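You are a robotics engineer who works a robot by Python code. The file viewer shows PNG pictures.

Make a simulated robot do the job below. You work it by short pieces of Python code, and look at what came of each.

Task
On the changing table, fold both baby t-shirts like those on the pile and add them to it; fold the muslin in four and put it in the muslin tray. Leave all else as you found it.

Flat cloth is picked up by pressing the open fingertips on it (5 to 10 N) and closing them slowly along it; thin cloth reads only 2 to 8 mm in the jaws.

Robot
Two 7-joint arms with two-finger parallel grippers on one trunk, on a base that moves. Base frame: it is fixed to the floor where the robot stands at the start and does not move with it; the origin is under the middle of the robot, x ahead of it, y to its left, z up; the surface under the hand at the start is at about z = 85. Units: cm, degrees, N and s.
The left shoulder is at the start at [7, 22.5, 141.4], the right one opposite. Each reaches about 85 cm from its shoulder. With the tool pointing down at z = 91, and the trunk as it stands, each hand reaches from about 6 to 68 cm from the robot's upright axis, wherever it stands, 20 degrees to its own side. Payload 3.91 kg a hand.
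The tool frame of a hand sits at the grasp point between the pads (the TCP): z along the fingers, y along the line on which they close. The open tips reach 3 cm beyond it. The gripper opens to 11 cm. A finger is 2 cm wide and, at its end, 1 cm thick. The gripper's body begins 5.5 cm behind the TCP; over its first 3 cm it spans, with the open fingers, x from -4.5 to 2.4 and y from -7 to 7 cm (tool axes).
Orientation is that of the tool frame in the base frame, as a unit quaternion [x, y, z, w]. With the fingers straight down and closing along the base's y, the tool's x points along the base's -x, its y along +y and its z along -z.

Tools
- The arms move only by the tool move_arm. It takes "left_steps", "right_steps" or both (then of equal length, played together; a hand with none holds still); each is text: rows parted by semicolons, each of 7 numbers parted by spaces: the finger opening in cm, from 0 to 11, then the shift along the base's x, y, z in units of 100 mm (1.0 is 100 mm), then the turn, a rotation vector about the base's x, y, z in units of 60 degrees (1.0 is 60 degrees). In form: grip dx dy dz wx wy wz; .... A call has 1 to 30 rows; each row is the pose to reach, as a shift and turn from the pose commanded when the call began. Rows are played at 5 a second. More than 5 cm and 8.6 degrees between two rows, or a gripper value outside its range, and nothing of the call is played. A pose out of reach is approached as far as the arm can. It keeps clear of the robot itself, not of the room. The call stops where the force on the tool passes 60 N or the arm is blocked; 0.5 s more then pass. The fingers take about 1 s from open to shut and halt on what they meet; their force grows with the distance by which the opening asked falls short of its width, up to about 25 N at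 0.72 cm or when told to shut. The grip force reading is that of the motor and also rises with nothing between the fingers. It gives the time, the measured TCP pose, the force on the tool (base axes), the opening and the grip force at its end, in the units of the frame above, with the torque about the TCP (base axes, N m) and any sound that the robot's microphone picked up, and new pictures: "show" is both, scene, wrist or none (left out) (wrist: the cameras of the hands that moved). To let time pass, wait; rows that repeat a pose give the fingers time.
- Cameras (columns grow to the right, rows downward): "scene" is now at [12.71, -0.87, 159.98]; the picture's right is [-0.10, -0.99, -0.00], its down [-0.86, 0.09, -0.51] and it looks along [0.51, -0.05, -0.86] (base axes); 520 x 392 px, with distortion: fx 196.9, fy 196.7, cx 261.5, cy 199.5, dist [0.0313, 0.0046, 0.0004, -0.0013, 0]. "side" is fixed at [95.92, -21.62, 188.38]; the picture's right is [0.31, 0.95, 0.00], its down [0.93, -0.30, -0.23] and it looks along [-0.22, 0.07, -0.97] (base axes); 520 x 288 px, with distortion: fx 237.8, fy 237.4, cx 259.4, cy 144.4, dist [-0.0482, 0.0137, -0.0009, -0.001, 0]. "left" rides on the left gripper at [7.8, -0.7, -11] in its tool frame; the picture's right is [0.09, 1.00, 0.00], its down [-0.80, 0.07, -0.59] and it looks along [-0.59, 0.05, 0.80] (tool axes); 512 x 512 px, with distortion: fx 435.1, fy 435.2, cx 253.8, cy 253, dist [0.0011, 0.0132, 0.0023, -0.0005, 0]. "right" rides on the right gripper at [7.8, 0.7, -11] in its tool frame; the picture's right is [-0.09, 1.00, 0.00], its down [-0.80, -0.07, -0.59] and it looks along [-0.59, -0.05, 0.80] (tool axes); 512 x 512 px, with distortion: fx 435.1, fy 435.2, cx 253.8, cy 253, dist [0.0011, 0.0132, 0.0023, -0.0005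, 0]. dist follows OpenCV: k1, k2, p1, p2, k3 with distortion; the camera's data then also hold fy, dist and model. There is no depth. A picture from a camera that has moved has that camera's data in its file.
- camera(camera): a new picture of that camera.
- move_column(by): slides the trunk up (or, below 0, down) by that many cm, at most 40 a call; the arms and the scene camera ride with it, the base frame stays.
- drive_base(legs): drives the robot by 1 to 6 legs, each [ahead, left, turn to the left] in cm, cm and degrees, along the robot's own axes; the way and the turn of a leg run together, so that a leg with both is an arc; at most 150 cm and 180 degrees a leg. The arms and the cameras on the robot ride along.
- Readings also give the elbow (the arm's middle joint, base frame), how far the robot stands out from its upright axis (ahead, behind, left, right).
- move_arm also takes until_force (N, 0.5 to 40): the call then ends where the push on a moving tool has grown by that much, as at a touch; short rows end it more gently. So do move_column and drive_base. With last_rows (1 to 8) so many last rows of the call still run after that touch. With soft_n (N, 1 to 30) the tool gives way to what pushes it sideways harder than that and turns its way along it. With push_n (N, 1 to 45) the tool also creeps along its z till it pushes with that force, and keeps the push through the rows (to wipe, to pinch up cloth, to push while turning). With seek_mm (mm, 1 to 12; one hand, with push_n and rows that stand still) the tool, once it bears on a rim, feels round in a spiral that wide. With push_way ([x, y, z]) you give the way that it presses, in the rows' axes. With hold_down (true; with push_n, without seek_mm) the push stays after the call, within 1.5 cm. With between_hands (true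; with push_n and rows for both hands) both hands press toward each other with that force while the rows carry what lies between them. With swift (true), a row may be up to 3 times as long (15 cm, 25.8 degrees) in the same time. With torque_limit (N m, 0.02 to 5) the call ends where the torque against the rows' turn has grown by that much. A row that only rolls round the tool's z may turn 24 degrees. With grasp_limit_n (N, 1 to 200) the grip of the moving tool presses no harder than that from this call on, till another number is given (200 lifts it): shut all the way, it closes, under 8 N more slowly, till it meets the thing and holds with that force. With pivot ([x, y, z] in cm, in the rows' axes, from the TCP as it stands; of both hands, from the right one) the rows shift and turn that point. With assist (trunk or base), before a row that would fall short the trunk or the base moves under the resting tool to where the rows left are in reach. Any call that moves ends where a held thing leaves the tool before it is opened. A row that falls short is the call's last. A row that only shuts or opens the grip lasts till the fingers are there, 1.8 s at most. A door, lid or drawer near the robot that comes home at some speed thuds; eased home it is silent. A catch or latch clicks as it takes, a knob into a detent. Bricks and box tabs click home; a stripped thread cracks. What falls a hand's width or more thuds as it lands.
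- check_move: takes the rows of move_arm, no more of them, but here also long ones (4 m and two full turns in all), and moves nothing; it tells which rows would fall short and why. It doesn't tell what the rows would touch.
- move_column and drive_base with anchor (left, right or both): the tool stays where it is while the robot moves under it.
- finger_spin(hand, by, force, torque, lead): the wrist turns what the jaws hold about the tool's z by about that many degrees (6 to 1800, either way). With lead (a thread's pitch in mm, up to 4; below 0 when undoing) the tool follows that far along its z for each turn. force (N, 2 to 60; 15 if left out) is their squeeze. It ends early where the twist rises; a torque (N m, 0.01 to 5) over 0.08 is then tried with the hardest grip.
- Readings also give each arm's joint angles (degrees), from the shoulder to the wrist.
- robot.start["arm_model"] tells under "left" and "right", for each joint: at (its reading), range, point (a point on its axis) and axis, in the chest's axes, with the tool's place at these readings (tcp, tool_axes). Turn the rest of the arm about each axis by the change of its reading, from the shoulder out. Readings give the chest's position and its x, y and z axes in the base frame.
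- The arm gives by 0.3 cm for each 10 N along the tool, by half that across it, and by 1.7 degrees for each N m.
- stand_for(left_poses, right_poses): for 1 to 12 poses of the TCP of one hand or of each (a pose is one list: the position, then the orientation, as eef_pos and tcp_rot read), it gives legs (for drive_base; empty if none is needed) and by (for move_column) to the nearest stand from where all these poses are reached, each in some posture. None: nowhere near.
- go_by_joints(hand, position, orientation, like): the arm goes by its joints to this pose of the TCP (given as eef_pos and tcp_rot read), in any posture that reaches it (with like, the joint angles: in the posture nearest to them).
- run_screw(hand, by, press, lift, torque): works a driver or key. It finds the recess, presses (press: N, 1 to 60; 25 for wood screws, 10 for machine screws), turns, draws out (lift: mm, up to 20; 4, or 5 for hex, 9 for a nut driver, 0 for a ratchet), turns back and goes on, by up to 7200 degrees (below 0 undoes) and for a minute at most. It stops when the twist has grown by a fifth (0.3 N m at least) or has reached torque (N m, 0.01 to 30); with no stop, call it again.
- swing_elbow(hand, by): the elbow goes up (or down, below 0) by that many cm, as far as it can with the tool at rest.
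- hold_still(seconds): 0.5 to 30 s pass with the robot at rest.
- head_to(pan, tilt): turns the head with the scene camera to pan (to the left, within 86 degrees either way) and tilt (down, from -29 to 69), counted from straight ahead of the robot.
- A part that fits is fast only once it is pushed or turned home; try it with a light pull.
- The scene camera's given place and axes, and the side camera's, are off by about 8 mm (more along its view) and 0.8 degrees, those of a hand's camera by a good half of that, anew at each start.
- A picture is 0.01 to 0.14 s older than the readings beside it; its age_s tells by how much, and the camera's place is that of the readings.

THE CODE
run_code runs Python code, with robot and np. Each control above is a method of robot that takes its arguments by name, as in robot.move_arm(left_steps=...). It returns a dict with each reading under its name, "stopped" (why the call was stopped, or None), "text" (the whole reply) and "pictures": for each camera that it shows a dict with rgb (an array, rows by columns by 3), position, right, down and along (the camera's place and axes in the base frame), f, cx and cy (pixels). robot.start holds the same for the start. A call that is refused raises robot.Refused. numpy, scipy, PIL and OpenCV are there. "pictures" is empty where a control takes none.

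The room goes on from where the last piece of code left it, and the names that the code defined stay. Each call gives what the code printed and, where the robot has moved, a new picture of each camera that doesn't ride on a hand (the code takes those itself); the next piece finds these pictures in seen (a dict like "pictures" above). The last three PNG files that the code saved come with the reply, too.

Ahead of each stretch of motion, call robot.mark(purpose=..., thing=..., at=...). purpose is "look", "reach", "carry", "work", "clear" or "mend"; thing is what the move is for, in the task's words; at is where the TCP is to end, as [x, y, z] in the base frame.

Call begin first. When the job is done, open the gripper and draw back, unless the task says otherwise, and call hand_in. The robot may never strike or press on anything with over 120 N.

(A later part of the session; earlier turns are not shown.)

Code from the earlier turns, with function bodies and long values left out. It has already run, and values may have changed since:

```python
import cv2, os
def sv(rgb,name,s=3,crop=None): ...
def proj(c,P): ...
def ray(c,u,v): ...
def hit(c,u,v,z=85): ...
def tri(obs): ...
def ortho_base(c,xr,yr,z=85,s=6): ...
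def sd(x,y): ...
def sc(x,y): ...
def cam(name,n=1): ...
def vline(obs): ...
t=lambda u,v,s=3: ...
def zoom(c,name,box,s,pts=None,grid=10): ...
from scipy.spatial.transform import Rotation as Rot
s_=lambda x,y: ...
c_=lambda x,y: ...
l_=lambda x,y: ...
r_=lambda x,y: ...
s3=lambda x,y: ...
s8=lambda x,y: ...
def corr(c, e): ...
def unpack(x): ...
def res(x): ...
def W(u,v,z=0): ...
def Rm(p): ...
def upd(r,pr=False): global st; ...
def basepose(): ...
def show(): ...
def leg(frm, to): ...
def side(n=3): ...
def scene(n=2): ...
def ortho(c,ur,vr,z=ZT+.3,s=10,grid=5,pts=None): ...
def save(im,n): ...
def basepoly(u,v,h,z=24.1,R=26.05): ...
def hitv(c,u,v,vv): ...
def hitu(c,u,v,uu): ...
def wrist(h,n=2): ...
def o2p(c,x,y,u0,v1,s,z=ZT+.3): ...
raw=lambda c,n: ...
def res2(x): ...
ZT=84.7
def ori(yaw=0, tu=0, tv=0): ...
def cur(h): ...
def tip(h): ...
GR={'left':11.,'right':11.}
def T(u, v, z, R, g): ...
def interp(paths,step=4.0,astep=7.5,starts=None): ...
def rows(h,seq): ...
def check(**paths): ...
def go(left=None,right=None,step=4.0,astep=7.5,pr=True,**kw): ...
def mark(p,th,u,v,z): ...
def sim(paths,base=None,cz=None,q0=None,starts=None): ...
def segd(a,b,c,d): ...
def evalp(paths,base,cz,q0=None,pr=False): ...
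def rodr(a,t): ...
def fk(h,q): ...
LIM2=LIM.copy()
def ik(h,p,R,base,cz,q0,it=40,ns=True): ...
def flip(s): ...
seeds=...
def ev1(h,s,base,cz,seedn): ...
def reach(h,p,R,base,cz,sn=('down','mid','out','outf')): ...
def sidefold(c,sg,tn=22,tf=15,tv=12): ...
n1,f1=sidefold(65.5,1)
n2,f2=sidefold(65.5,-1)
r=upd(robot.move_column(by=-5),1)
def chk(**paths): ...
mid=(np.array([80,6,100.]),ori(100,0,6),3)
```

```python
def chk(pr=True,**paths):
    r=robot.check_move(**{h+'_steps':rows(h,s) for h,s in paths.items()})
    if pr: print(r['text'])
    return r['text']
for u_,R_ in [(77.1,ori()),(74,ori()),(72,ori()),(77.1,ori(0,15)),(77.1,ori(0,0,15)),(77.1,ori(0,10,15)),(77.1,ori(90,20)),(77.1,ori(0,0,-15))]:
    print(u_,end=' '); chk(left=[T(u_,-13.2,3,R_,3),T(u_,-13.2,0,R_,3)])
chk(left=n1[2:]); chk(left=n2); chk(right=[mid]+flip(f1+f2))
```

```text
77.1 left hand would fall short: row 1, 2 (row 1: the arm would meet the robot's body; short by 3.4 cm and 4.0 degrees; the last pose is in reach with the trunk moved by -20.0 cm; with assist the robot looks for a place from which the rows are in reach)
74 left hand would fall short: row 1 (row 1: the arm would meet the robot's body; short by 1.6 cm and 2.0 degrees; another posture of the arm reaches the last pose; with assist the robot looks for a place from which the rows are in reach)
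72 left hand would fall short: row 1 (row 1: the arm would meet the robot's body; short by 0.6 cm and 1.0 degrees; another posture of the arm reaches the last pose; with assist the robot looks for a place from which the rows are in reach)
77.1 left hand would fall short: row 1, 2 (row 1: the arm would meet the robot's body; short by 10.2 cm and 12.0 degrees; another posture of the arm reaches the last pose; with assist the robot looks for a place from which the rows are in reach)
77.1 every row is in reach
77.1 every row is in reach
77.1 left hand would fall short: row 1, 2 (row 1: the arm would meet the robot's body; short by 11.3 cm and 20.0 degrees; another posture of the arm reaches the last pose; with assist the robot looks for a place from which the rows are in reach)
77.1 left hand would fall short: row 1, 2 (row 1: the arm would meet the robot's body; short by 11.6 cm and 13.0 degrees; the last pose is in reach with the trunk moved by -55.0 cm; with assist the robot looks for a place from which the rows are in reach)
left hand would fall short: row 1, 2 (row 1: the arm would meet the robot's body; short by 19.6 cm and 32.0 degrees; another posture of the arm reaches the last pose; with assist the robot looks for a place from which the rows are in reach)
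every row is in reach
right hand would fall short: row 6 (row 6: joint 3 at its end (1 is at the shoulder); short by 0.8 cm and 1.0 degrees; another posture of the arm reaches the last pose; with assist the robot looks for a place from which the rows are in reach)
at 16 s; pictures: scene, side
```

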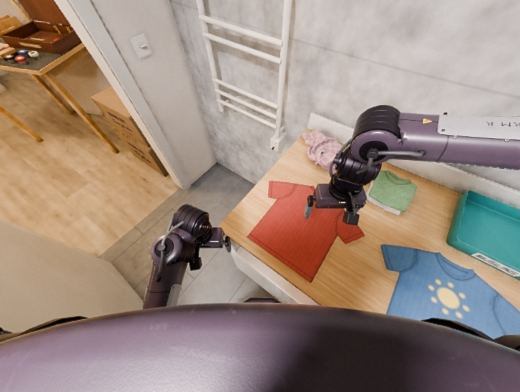

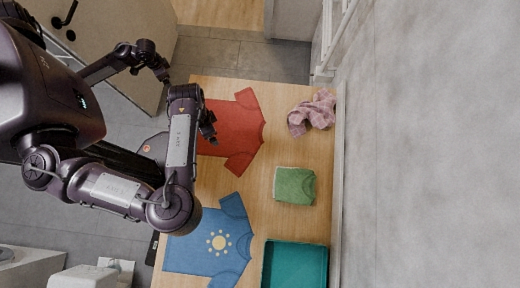

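```python
def sidefold(c,sg,tn=22,tf=15,tv=12,tvn=0):
    near=[T(c+sg*11.6,-13.2,5,ori(0,0,tvn),3),T(c+sg*11.6,-13.2,0,ori(0,0,tvn),3),T(c+sg*7.5,-13.2,4,ori(0,sg*tn/2,tvn),3),T(c+sg*3.5,-13.2,1,ori(0,sg*tn,tvn),3),T(c+sg*1.5,-13.2,5,ori(0,sg*tn,tvn),3)]
    far=[T(c+sg*18.8,9.5,5,ori(0,0,tv),3),T(c+sg*18.8,9.5,0,ori(0,0,tv),3),T(c+sg*7.5,9.5,9,ori(0,sg*tf/2,tv),3),T(c-sg*3,9.5,1,ori(0,sg*tf,tv),3),T(c-sg*5,9.5,5,ori(0,sg*tf,tv),3)]
    return near,far
mid=(np.array([62,4,100.]),ori(105,0,6),3)
for tvn in (10,15,20):
    n1,f1=sidefold(65.5,1,tvn=tvn); n2,f2=sidefold(65.5,-1,tvn=tvn,tf=25)
    print(tvn);chk(left=n2+n1); 
n1,f1=sidefold(65.5,1,tvn=15); n2,f2=sidefold(65.5,-1,tvn=15,tf=25)
chk(right=[mid]+flip(f2+f1)); chk(left=[n2[0]]+n2+n1,right=[mid]+flip(f2+f1))
```

```text
10
left hand would fall short: row 9 (row 9: the arm would meet the robot's body; short by 3.6 cm and 8.0 degrees; another posture of the arm reaches the last pose; with assist the robot looks for a place from which the rows are in reach)
15
left hand would fall short: row 9 (row 9: the arm would meet the robot's body; short by 1.8 cm and 4.0 degrees; another posture of the arm reaches the last pose; with assist the robot looks for a place from which the rows are in reach)
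20
left hand would fall short: row 10 (row 10: the arm would meet the robot's body; short by 1.1 cm and 0.0 degrees; another posture of the arm reaches the last pose; with assist the robot looks for a place from which the rows are in reach)
right hand would fall short: row 3 (row 3: joint 3 at its end (1 is at the shoulder); short by 1.0 cm and 0.0 degrees; another posture of the arm reaches the last pose; with assist the robot looks for a place from which the rows are in reach)
left hand would fall short: row 10 (row 10: the arm would meet the robot's body; short by 1.8 cm and 4.0 degrees; another posture of the arm reaches the last pose; with assist the robot looks for a place from which the rows are in reach)
right hand would fall short: row 3 (row 3: joint 3 at its end (1 is at the shoulder); short by 1.0 cm and 0.0 degrees; another posture of the arm reaches the last pose; with assist the robot looks for a place from which the rows are in reach)
at 16 s; pictures: scene, side
```

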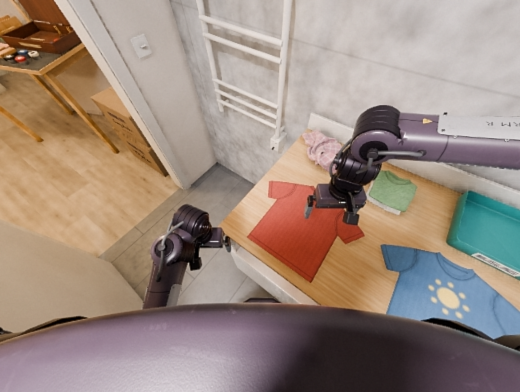

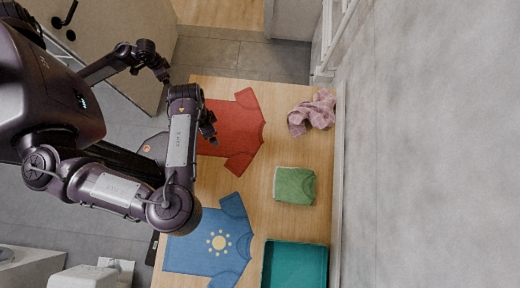

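```python
mid=(np.array([80,6,100.]),ori(105,0,6),3)
for tvn,tn in ((12,22),(15,22),(15,15),(18,22)):
    n1,f1=sidefold(65.5,1,tvn=tvn,tn=tn,tv=8,tf=20); n2,f2=sidefold(66.5,-1,tvn=5,tf=28,tv=12)
    print(tvn,tn);chk(left=[T(62,-20,7,ori(18,0,tvn/2),3)]+n1+n2,right=[mid]+flip(f1+f2))
```

```text
12 22
left hand would fall short: row 6 (row 6: the arm would meet the robot's body; short by 3.2 cm and 0.0 degrees; another posture of the arm reaches the last pose; with assist the robot looks for a place from which the rows are in reach)
15 22
every row is in reach
15 15
left hand would fall short: row 7 (row 7: the arm would meet the robot's body; short by 9.9 cm and 16.0 degrees; another posture of the arm reaches the last pose; with assist the robot looks for a place from which the rows are in reach)
18 22
every row is in reach
at 16 s; pictures: scene, side
```

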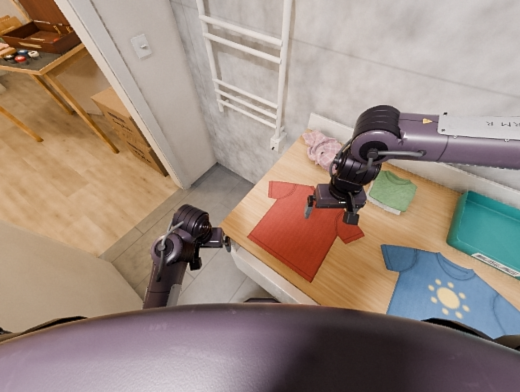

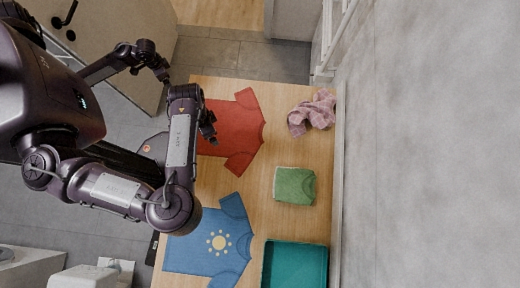

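```python
def Tf(*a): return flip([T(*a)])[0]
mark('reach','red baby t-shirt',83.7,9,3)
Lw=[T(64,-20,7,ori(16,0,9),3.2),T(77,-13.4,3,ori(0,0,16),3.2)]
Rw=[(np.array([78.5,4.5,99.]),ori(118,0,4),3.2),Tf(83.7,9,3,ori(0,0,6),3.2)]
chk(left=Lw,right=Rw)
r=go(left=Lw,right=Rw,astep=8.3)
def wr(name='a.png',hs=('left','right'),s=1.5):
    cs=[wrist(h) for h in hs]
    save(cv2.resize(np.hstack([c['rgb'][:350][::-1,::-1] for c in cs]),None,fx=s,fy=s,interpolation=cv2.INTER_CUBIC),name); return cs
L3,R3=wr()
save(np.hstack([ortho(L3,(70,86),(-20,-4),s=35,grid=2),ortho(R3,(76,92),(1,17),s=35,grid=2)]),'b.png')
```

```text
every row is in reach
["left joints allow a turn about the tool's z of: [320.0, -180.0]", "right joints allow a turn about the tool's z of: [190.0, -160.0]"]
t 20.6 stopped None base uvh [ 79.7 -45.  125.8] chest z 136.42 out [48.0, 26.0, 29.0, 56.0]
left uvz [ 76.99 -14.27  90.54] w 3.22 ff 0.1 F [ 0.3 -0.3  0.2] elb [ 54. -47. 107.] q [12, 4, -72, 97, -24, -84, 61]
right uvz [83.71  8.51 90.68] w 3.22 ff 0.0 F [1.1 0.7 0.7] elb [107.   1. 134.] q [85, 64, -122, 103, -52, -16, -18]
rows 18 {'left': [77.0, -13.44, 2.96], 'right': [83.7, 8.82, 3.0]} err {'left': 0.06, 'right': 0.17}
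at 21 s; pictures: scene, side, a.png, b.png
```

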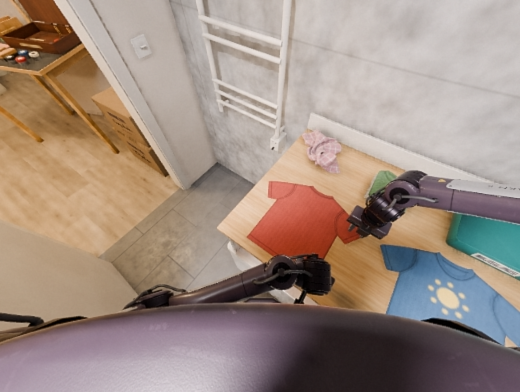

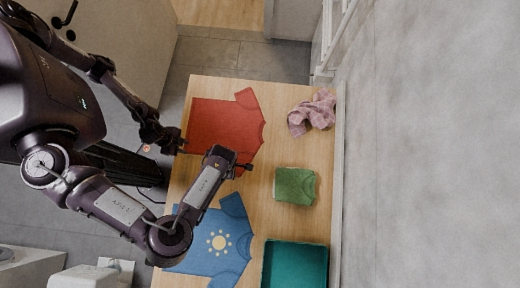

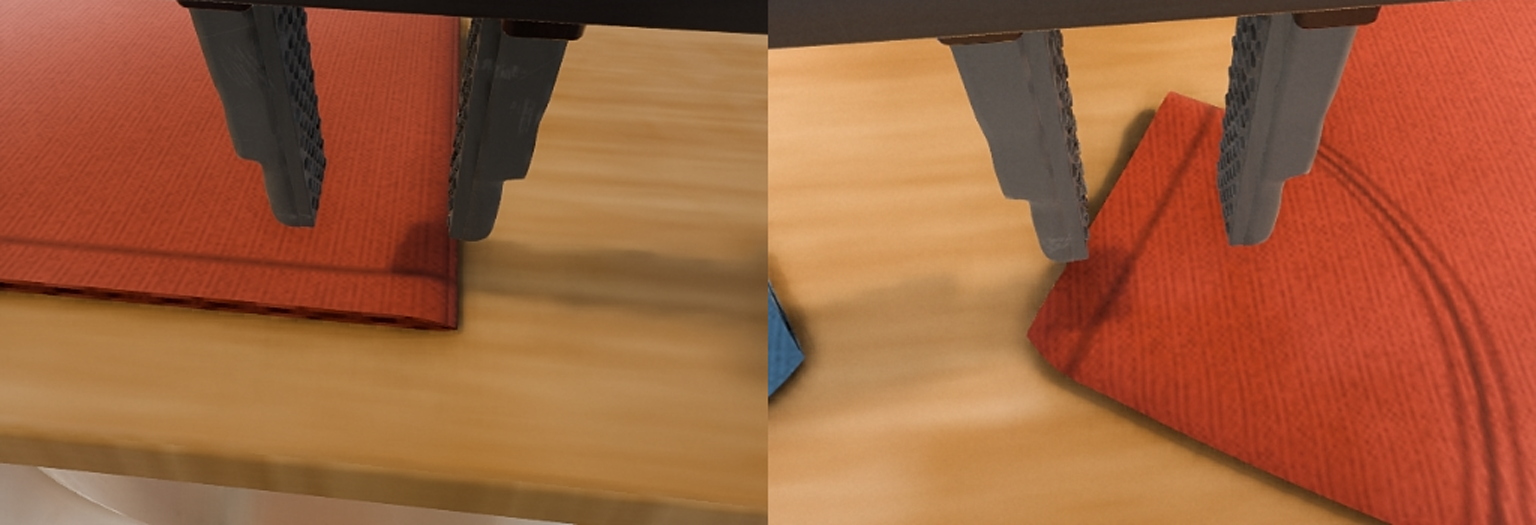

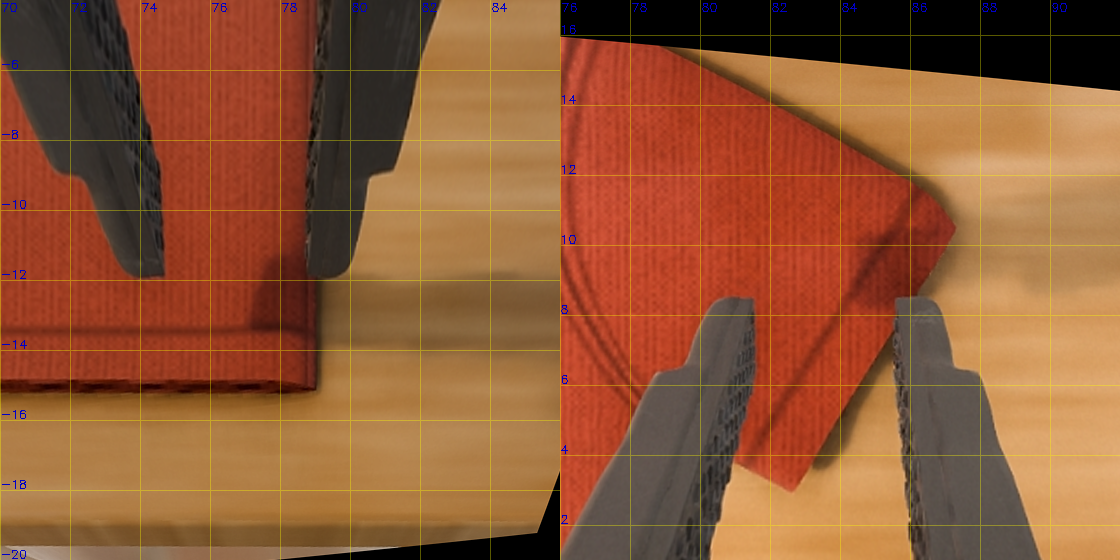

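```python
def pinch(hs,N=7,wait=5,dw=0.5,shift=None,**kw):
    seq={}
    n=max(int(np.ceil(GR[h]/dw)) for h in hs)
    for h in hs:
        p,R=cur(h); g0=GR[h]; s=np.array((shift or {}).get(h,[0,0,0]),float)
        gs=np.linspace(g0,0,n+1)[1:]
        seq[h]=[(p,R,g0)]*wait+[(p+s*(i+1)/n,R,g) for i,g in enumerate(gs)]+[(p+s,R,0)]*2
    r=upd(robot.move_arm(**{h+'_steps':rows(h,s) for h,s in seq.items()},push_n=N,**kw))
    for h in hs: GR[h]=0
    print([l for l in r['text'].splitlines() if not l.startswith(('time_s','left_','right_','trunk tr','robot x','stands','chest','head pan'))])
    show(); print({h:(tip(h)-[0,0,ZT]).round(2).tolist() for h in hs}); return r
mark('reach','red baby t-shirt',83.7,9,0)
go(left=[T(76.9,-13.4,1.0,ori(0,0,16),3.2)],right=[Tf(83.7,8.9,0.9,ori(0,0,6),3.2)])
pinch(['left','right'])
L3,R3=wr()
```

```text
["left joints allow a turn about the tool's z of: [280.0, -170.0]", "right joints allow a turn about the tool's z of: [200.0, -160.0]"]
t 21.7 stopped None base uvh [ 79.7 -45.  125.8] chest z 136.42 out [48.0, 26.0, 29.0, 56.0]
left uvz [ 76.88 -14.24  88.64] w 3.22 ff 0.1 F [ 0.2  0.3 -0.2] elb [ 53. -46. 107.] q [13, 4, -73, 94, -23, -80, 61]
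right uvz [83.72  8.62 88.55] w 3.22 ff 0.0 F [0.4 1.1 2.1] elb [106.   2. 133.] q [82, 61, -123, 100, -49, -16, -18]
rows 1 {'left': [76.89, -13.41, 1.06], 'right': [83.73, 8.94, 0.87]} err {'left': 0.06, 'right': 0.05}
["left joints allow a turn about the tool's z of: [260.0, -160.0]", "right joints allow a turn about the tool's z of: [200.0, -160.0]"]
t 31.7 stopped None base uvh [ 79.7 -45.  125.8] chest z 136.43 out [48.0, 26.0, 29.0, 56.0]
left uvz [ 76.98 -14.04  88.35] w 0.37 ff 25.3 F [1.8 0.1 7. ] elb [ 53. -46. 107.] q [14, 4, -74, 93, -22, -80, 62]
right uvz [83.59  8.68 88.34] w 0.44 ff 6.5 F [ 0.4 -0.   7.6] elb [106.   2. 133.] q [81, 61, -123, 99, -48, -16, -19]
{'left': [76.98, -13.2, 0.77], 'right': [83.59, 9.01, 0.66]}
at 32 s; pictures: scene, side, a.png
```

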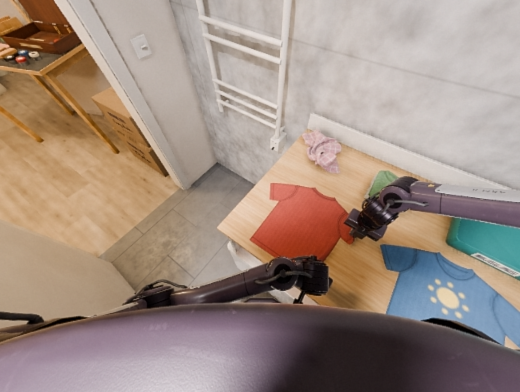

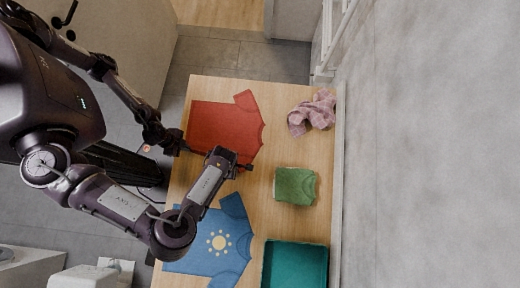

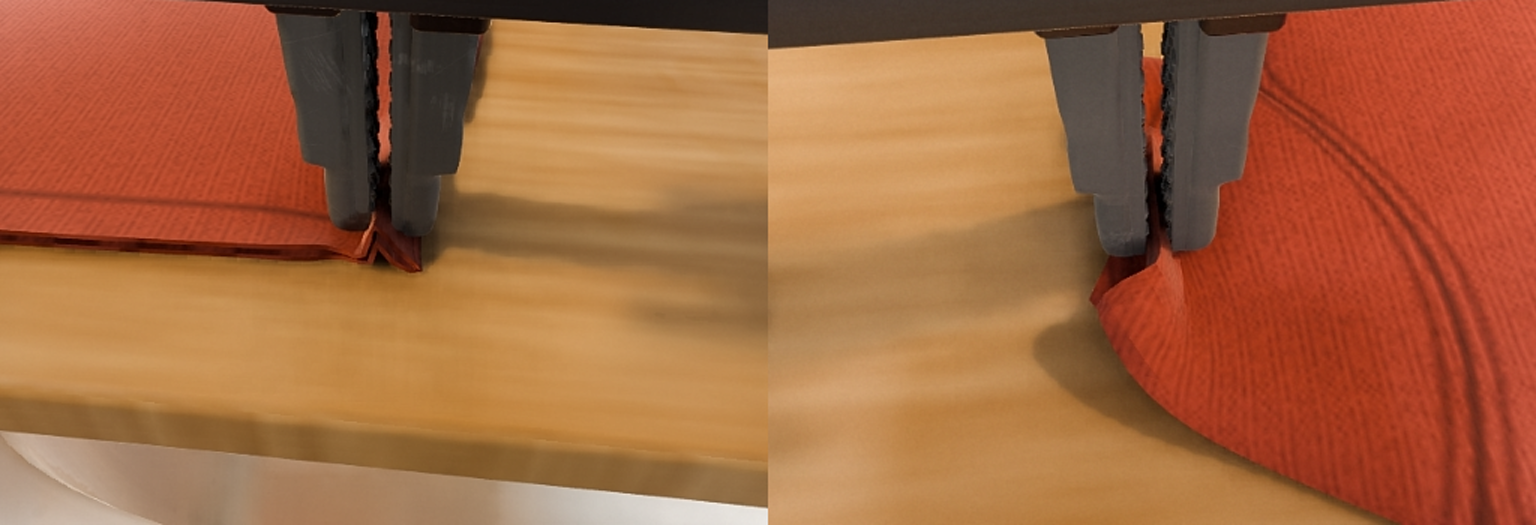

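```python
ZT=85.0
def top(name='a.png',ur=(38,100),vr=(-22,26),s=14,z=None,which=('side','scene')):
    cs=[side(3) if w=='side' else scene(3) for w in which]
    save(np.hstack([ortho(c,ur,vr,z=z or ZT+.2,s=s) for c in cs]),name); return cs
cs=top(ur=(40,92))
```

```text
at 32 s; pictures: a.png
```

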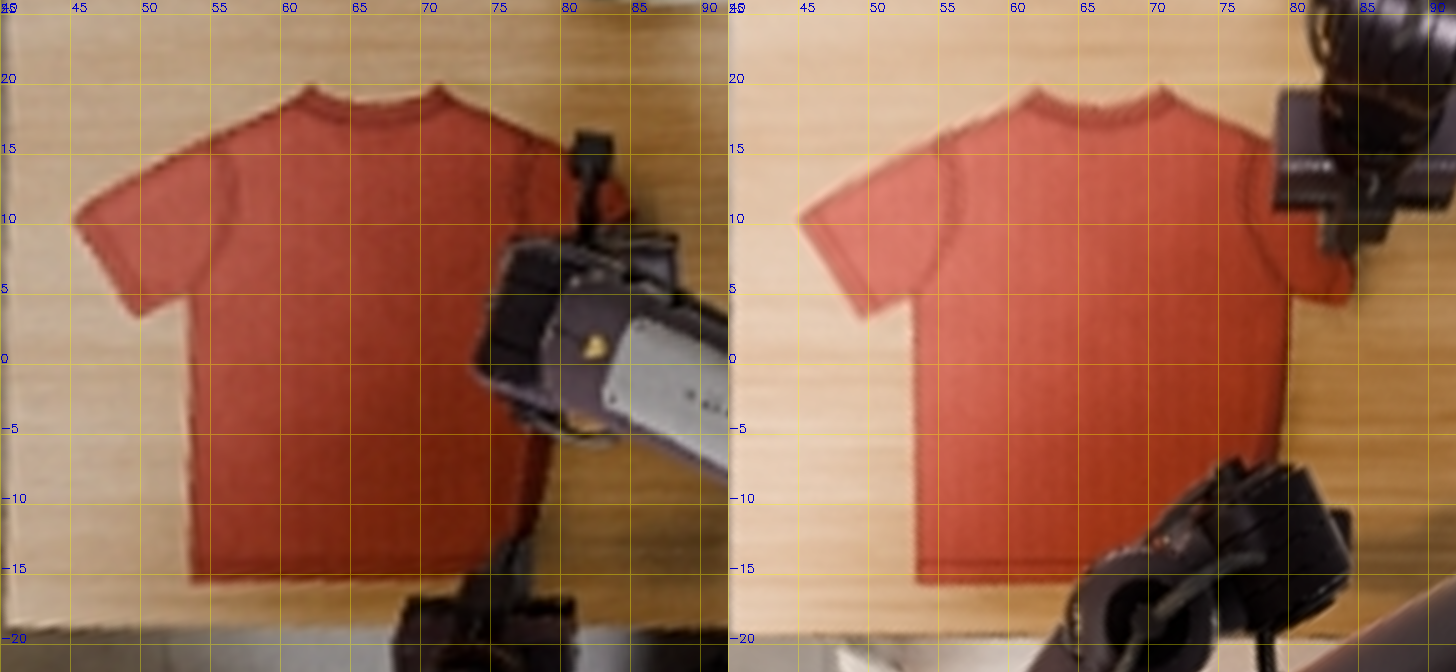

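```python
Lw=[T(76.2,-13.2,2.6,ori(0,5,16),0),T(74,-13.2,3.9,ori(0,13,16),0),T(72,-13.2,3.0,ori(0,21,16),0),T(70.9,-13.2,1.6,ori(0,28,16),0)]
Rw=[Tf(81,9,5.8,ori(0,5,6),0),Tf(74.5,9,8.8,ori(0,13,6),0),Tf(68.5,9,6.3,ori(0,21,8),0),Tf(65,9,1.8,ori(0,28,10),0)]
chk(left=Lw+[T(68,-13.2,5,ori(0,28,16),0)],right=Rw+[Tf(61,9,5,ori(0,28,10),0)])
```

```text
every row is in reach
at 32 s; pictures: scene, side
```

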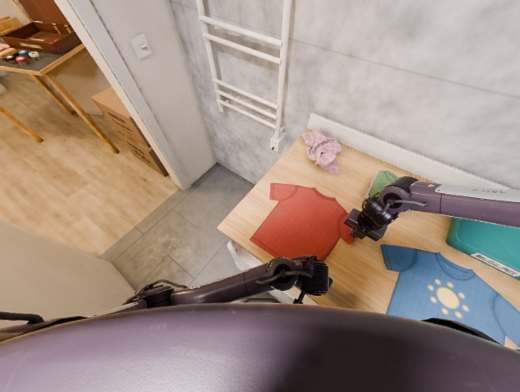

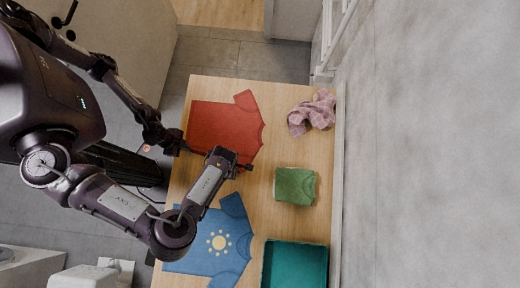

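```python
mark('work','red baby t-shirt',65,9,1.8)
go(left=Lw,right=Rw,step=2.2)
L3,R3=wr('b.png'); cs=top(ur=(40,92))
```

```text
["left joints allow a turn about the tool's z of: [320.0, -10.0]", "right joints allow a turn about the tool's z of: [180.0, -170.0]"]
t 36.1 stopped None base uvh [ 79.7 -45.  125.8] chest z 136.37 out [63.0, 26.0, 28.0, 29.0]
left uvz [ 69.37 -14.04  88.75] w 0.35 ff 24.9 F [ 0.6 -2.7  0.6] elb [ 60. -51. 106.] q [-6, -4, -24, 93, -68, -64, 55]
right uvz [63.59  8.44 89.33] w 0.41 ff 6.6 F [ 0.4 -0.4  0.5] elb [ 74.  -5. 128.] q [76, -5, -132, 38, -80, 9, -6]
rows 14 {'left': [70.75, -13.26, 1.2], 'right': [65.0, 8.95, 1.73]} err {'left': 0.41, 'right': 0.09}
at 36 s; pictures: scene, side, b.png, a.png
```

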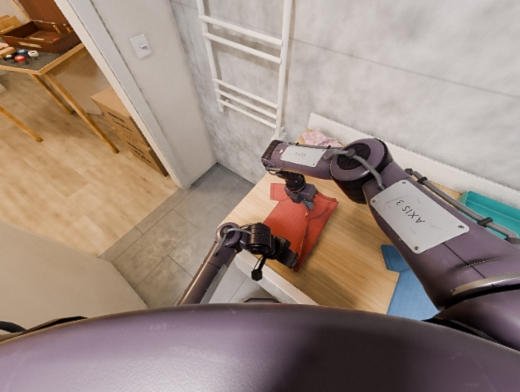

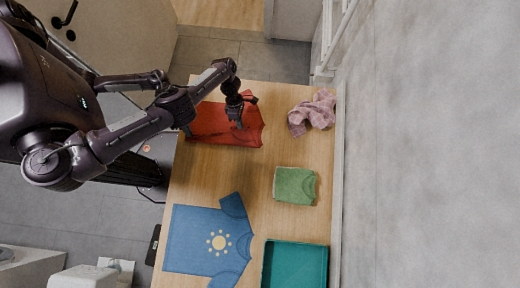

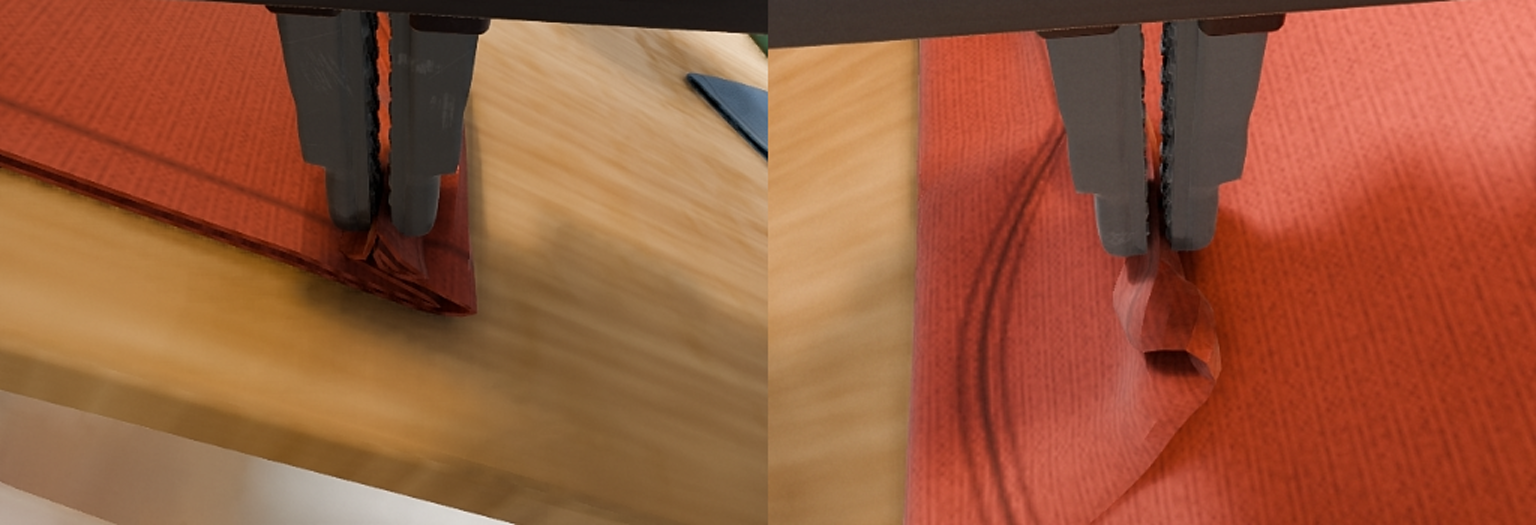

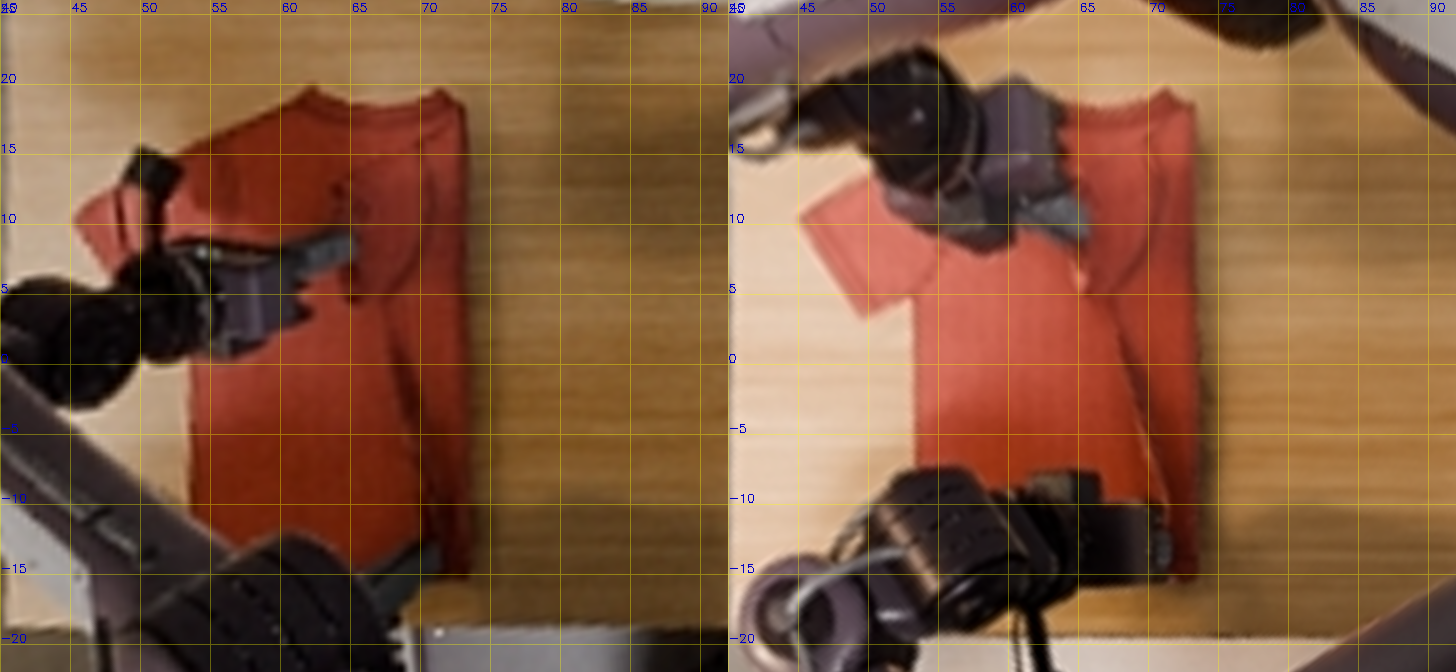

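```python
mark('clear','red baby t-shirt',64,9,2.5)
go(left=[T(70.7,-13.2,1.7,ori(0,28,16),1.3),T(70.2,-13.2,2.1,ori(0,28,16),2.4)],right=[Tf(65,9,1.9,ori(0,28,10),1.3),Tf(64.5,9,2.1,ori(0,28,10),2.4)])
L3,R3=wr('b.png')
```

```text
["left joints allow a turn about the tool's z of: [320.0, -10.0]", "right joints allow a turn about the tool's z of: [180.0, -170.0]"]
t 37.1 stopped None base uvh [ 79.7 -45.  125.8] chest z 136.37 out [63.0, 26.0, 28.0, 29.0]
left uvz [ 68.79 -14.04  89.61] w 2.44 ff 0.1 F [ 3.5 -1.5 -0.8] elb [ 61. -51. 106.] q [-6, -5, -22, 94, -72, -64, 57]
right uvz [63.1   8.49 89.67] w 2.42 ff 0.0 F [ 1.4 -1.   0. ] elb [ 74.  -6. 128.] q [76, -6, -132, 36, -81, 10, -7]
rows 2 {'left': [70.18, -13.24, 2.07], 'right': [64.51, 8.99, 2.07]} err {'left': 0.06, 'right': 0.04}
at 37 s; pictures: scene, side, b.png
```

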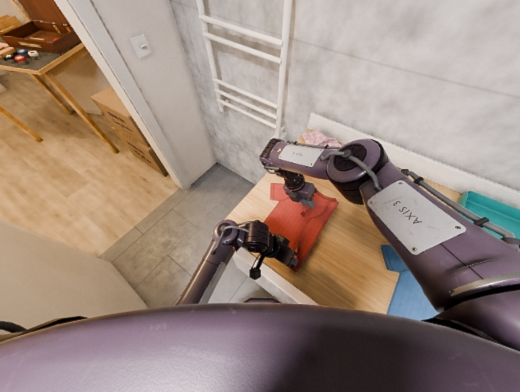

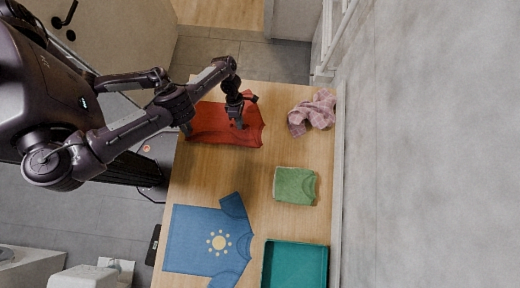

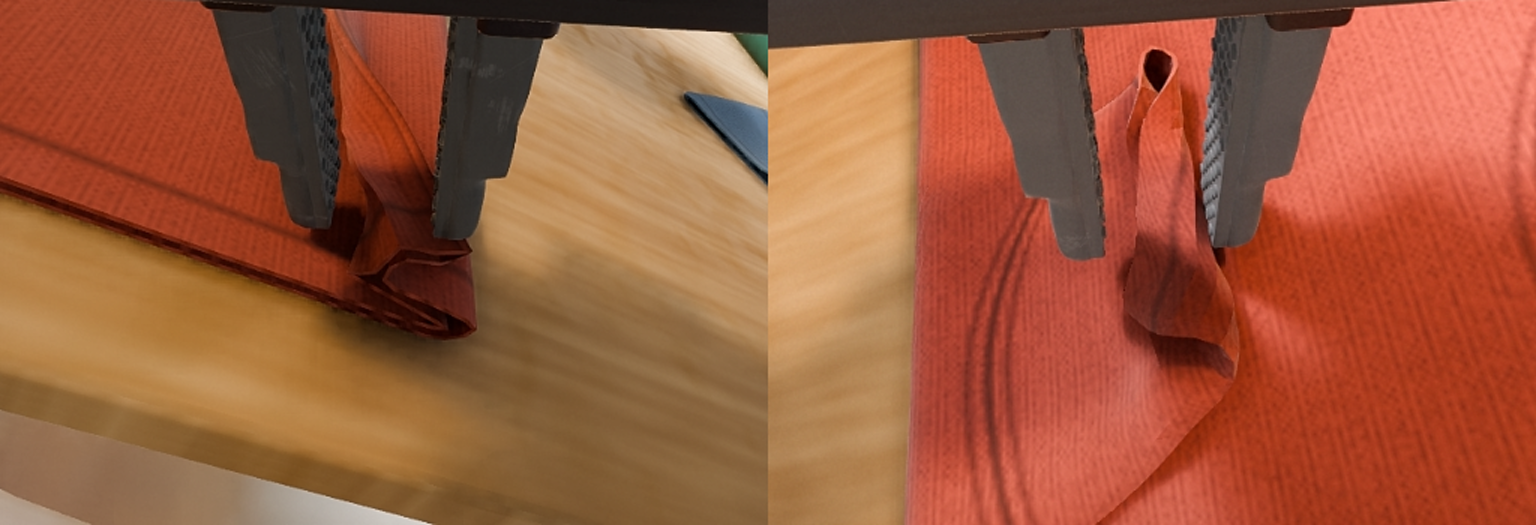

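```python
Lw=[T(70.4,-13.2,1.7,ori(0,10,16),3.6),T(68.5,-13.2,1.55,ori(0,4,16),3.6),T(65.2,-13.2,1.45,ori(0,2,16),3.6),T(63.5,-13.2,4.5,ori(0,2,14),3.6)]
Rw=[Tf(64.5,9,1.6,ori(0,10,10),3.6),Tf(62.5,9,1.4,ori(0,4,10),3.6),Tf(59.0,9,1.3,ori(0,2,10),3.6),Tf(57,9,4.5,ori(0,2,10),3.6)]
t_=chk(left=Lw,right=Rw)
if t_.startswith('every'):
    mark('work','red baby t-shirt',57,9,4.5)
    go(left=Lw,right=Rw,step=1.5)
    L3,R3=wr('b.png'); cs=top(ur=(40,92))
```

```text
every row is in reach
["left joints allow a turn about the tool's z of: [260.0, -240.0]", "right joints allow a turn about the tool's z of: [190.0, -190.0]"]
t 39.8 stopped None base uvh [ 79.7 -45.  125.8] chest z 136.37 out [63.0, 26.0, 30.0, 36.0]
left uvz [ 63.44 -13.91  92.41] w 3.61 ff 0.1 F [1.1 1.6 2.3] elb [ 57. -52. 106.] q [-2, 3, -36, 105, -48, -86, 49]
right uvz [57.    8.44 92.5 ] w 3.61 ff 0.1 F [1.2 1.3 0.3] elb [ 81.   1. 133.] q [85, 14, -119, 66, -63, -4, 2]
rows 11 {'left': [63.55, -13.19, 4.5], 'right': [57.11, 8.95, 4.55]} err {'left': 0.05, 'right': 0.12}
at 40 s; pictures: scene, side, b.png, a.png
```

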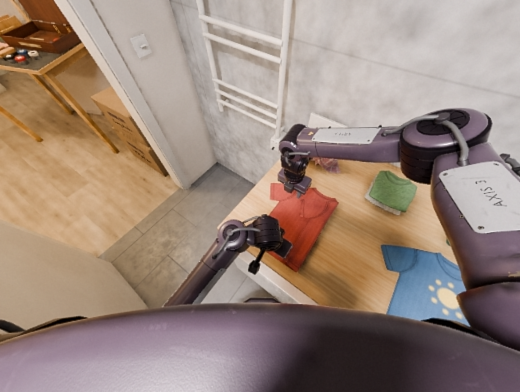

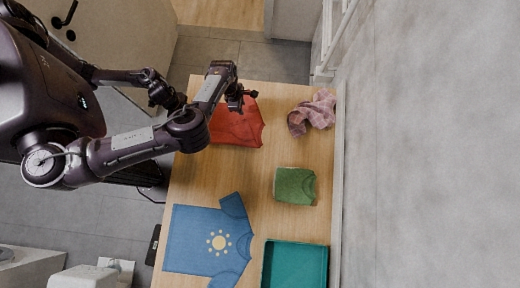

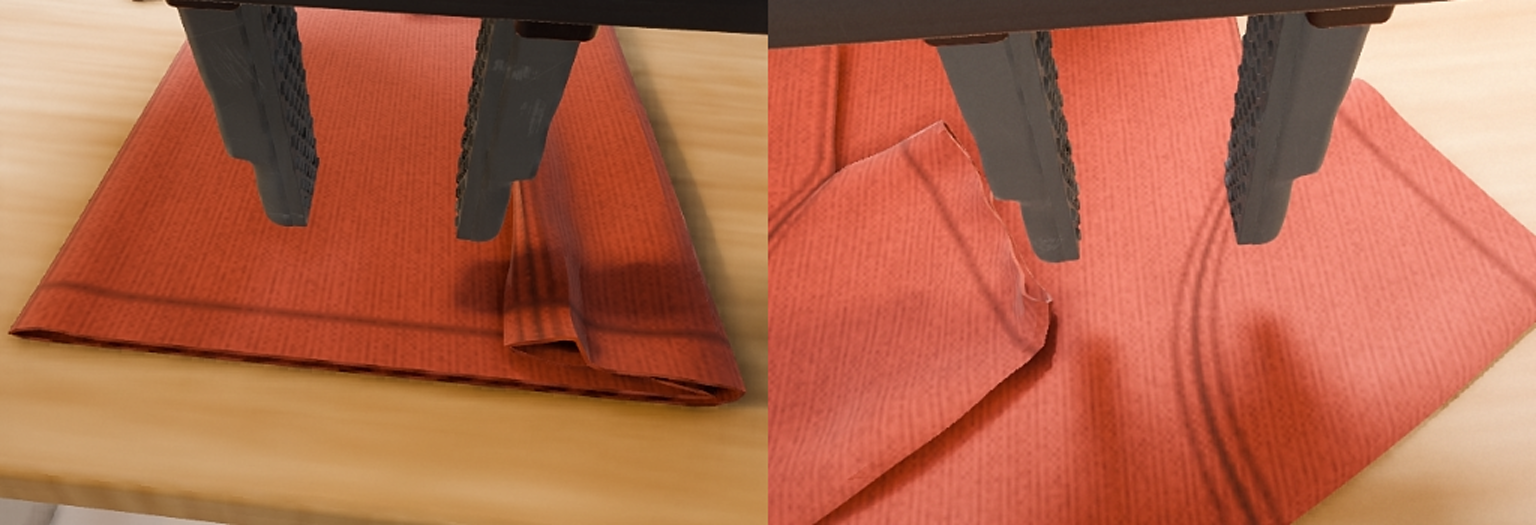

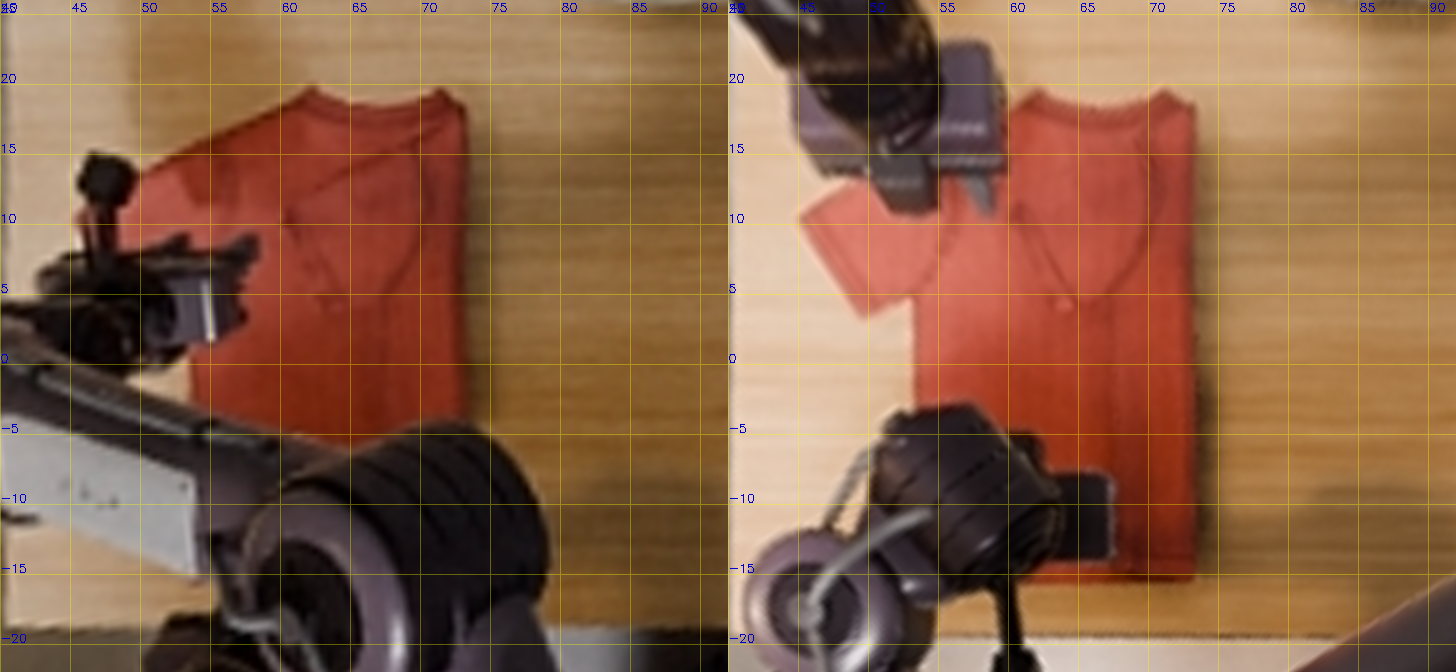

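```python
Lw=[T(55.3,-13.3,3,ori(0,0,6),3.1),T(55.25,-13.3,0.7,ori(0,0,6),3.1)]
Rw=[Tf(49,8.8,3,ori(0,0,12),3.1),Tf(48.6,8.8,0.75,ori(0,0,12),3.1)]
c=65.4
Lw2=[T(c-9.6,-13.2,2.2,ori(0,-5,8),0),T(c-7.8,-13.2,3.3,ori(0,-12,10),0),T(c-6.3,-13.2,2.6,ori(0,-18,12),0),T(c-5.3,-13.2,1.5,ori(0,-22,12),0)]
Rw2=[Tf(c-14.4,9,5.6,ori(0,-5,10),0),Tf(c-8,9,8.5,ori(0,-12,8),0),Tf(c-2.8,9,6.2,ori(0,-18,6),0),Tf(c+0.2,9,2.2,ori(0,-22,6),0)]
t_=chk(left=Lw+Lw2,right=Rw+Rw2)
if t_.startswith('every'):
    mark('reach','red baby t-shirt',48.6,8.8,0.3)
    go(left=Lw,right=Rw,step=3)
    pinch(['left','right'],wait=2,dw=0.65)
    L3,R3=wr('b.png'); cs=top(ur=(40,92))
```

```text
every row is in reach
["left joints allow a turn about the tool's z of: [240.0, -250.0]", "right joints allow a turn about the tool's z of: [310.0, -180.0]"]
t 41.1 stopped None base uvh [ 79.7 -45.  125.8] chest z 136.37 out [67.0, 26.0, 28.0, 29.0]
left uvz [ 55.25 -13.6   88.73] w 3.1 ff 0.1 F [ 0.3 -0.5 -0.5] elb [ 57. -50. 106.] q [0, -1, -23, 95, -52, -89, 38]
right uvz [48.51  8.21 88.64] w 3.13 ff 0.0 F [ 0.8 -0.2  2. ] elb [ 73.  -6. 128.] q [75, -8, -122, 32, -59, 3, -6]
rows 4 {'left': [55.25, -13.26, 0.75], 'right': [48.51, 8.84, 0.71]} err {'left': 0.05, 'right': 0.11}
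["left joints allow a turn about the tool's z of: [320.0, -240.0]", "right joints allow a turn about the tool's z of: [310.0, -180.0]"]
t 49.3 stopped None base uvh [ 79.7 -45.  125.8] chest z 136.38 out [67.0, 26.0, 28.0, 29.0]
left uvz [ 55.26 -13.52  88.27] w 0.69 ff 2.7 F [0.9 1.5 7.2] elb [ 57. -50. 106.] q [1, 0, -23, 94, -51, -88, 38]
right uvz [48.41  8.29 88.38] w 0.21 ff 24.9 F [0.4 1.5 7.8] elb [ 73.  -7. 127.] q [74, -9, -122, 30, -59, 4, -6]
{'left': [55.28, -13.19, 0.29], 'right': [48.4, 8.93, 0.45]}
at 49 s; pictures: scene, side, b.png, a.png
```

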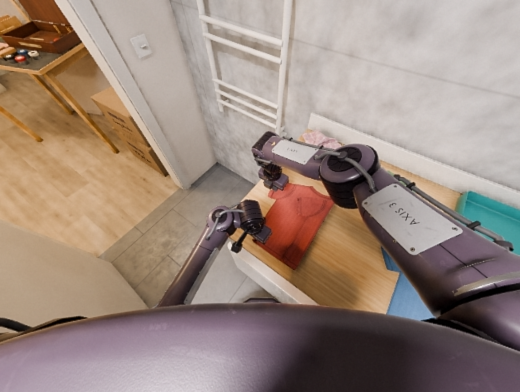

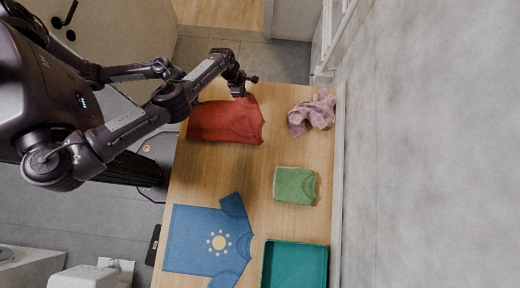

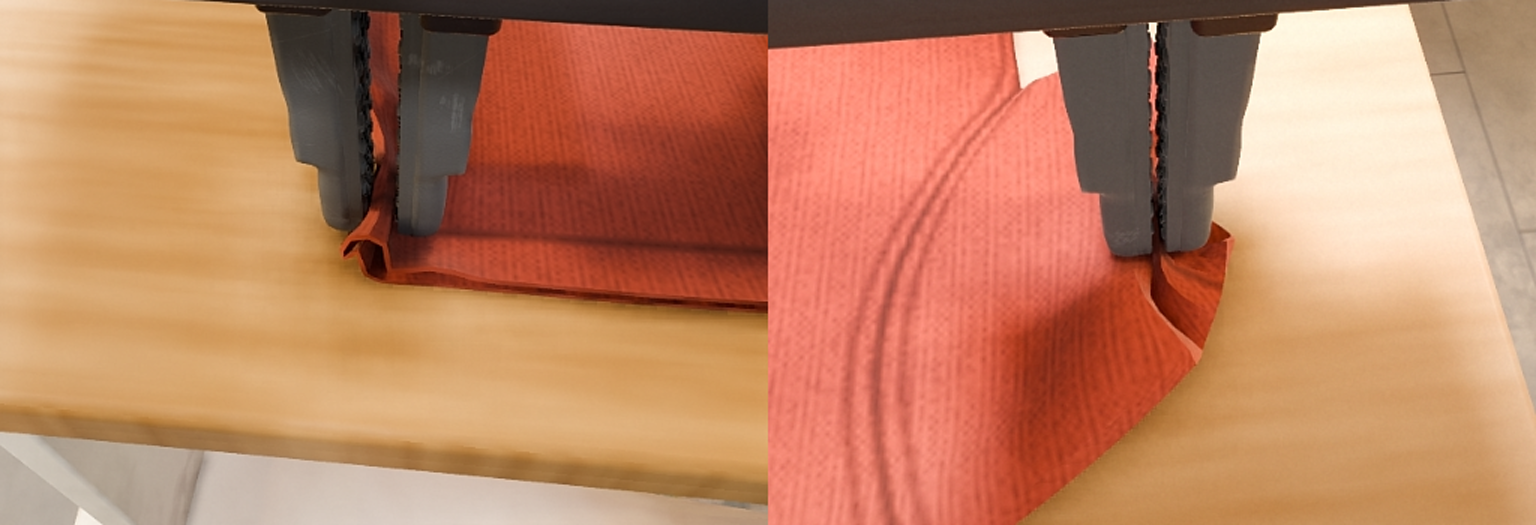

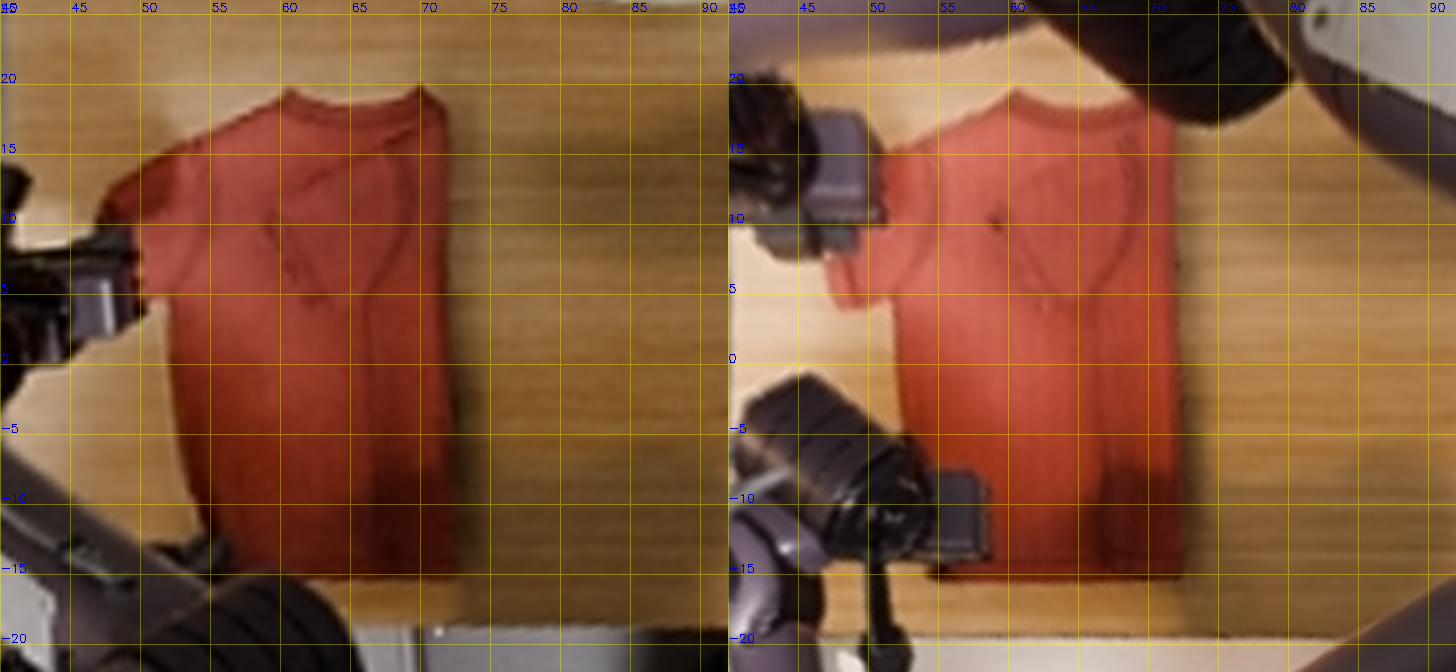

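```python
Lw2=[T(55.9,-13.2,2.0,ori(0,-5,7),0),T(57.6,-13.2,3.1,ori(0,-12,8),0),T(59.2,-13.2,2.5,ori(0,-18,9),0),T(60.3,-13.2,1.45,ori(0,-22,10),0)]
Rw2=[Tf(50.8,9,5.6,ori(0,-5,10),0),Tf(57.2,9,8.5,ori(0,-12,8),0),Tf(62.4,9,6.2,ori(0,-18,6),0),Tf(65.3,9,2.2,ori(0,-22,6),0)]
t_=chk(left=Lw2,right=Rw2)
if t_.startswith('every'):
    mark('work','red baby t-shirt',65.3,9,2.2)
    go(left=Lw2,right=Rw2,step=2.2)
    L3,R3=wr('b.png'); cs=top(ur=(40,92))
```

```text
every row is in reach
["left joints allow a turn about the tool's z of: [50.0, -190.0]", "right joints allow a turn about the tool's z of: [210.0, -170.0]"]
t 52.8 stopped None base uvh [ 79.7 -45.  125.8] chest z 136.2 out [56.0, 26.0, 32.0, 52.0]
left uvz [ 61.43 -13.66  88.93] w 0.32 ff 24.8 F [0.2 0.6 0.3] elb [ 49. -46. 108.] q [19, 10, -66, 94, -37, -96, 65]
right uvz [66.68  8.73 89.83] w 0.21 ff 25.2 F [0.6 0.5 1.5] elb [100.   3. 131.] q [79, 49, -119, 94, -30, -10, -15]
rows 13 {'left': [60.29, -13.16, 1.2], 'right': [65.56, 9.03, 2.06]} err {'left': 0.26, 'right': 0.3}
at 53 s; pictures: scene, side, b.png, a.png
```

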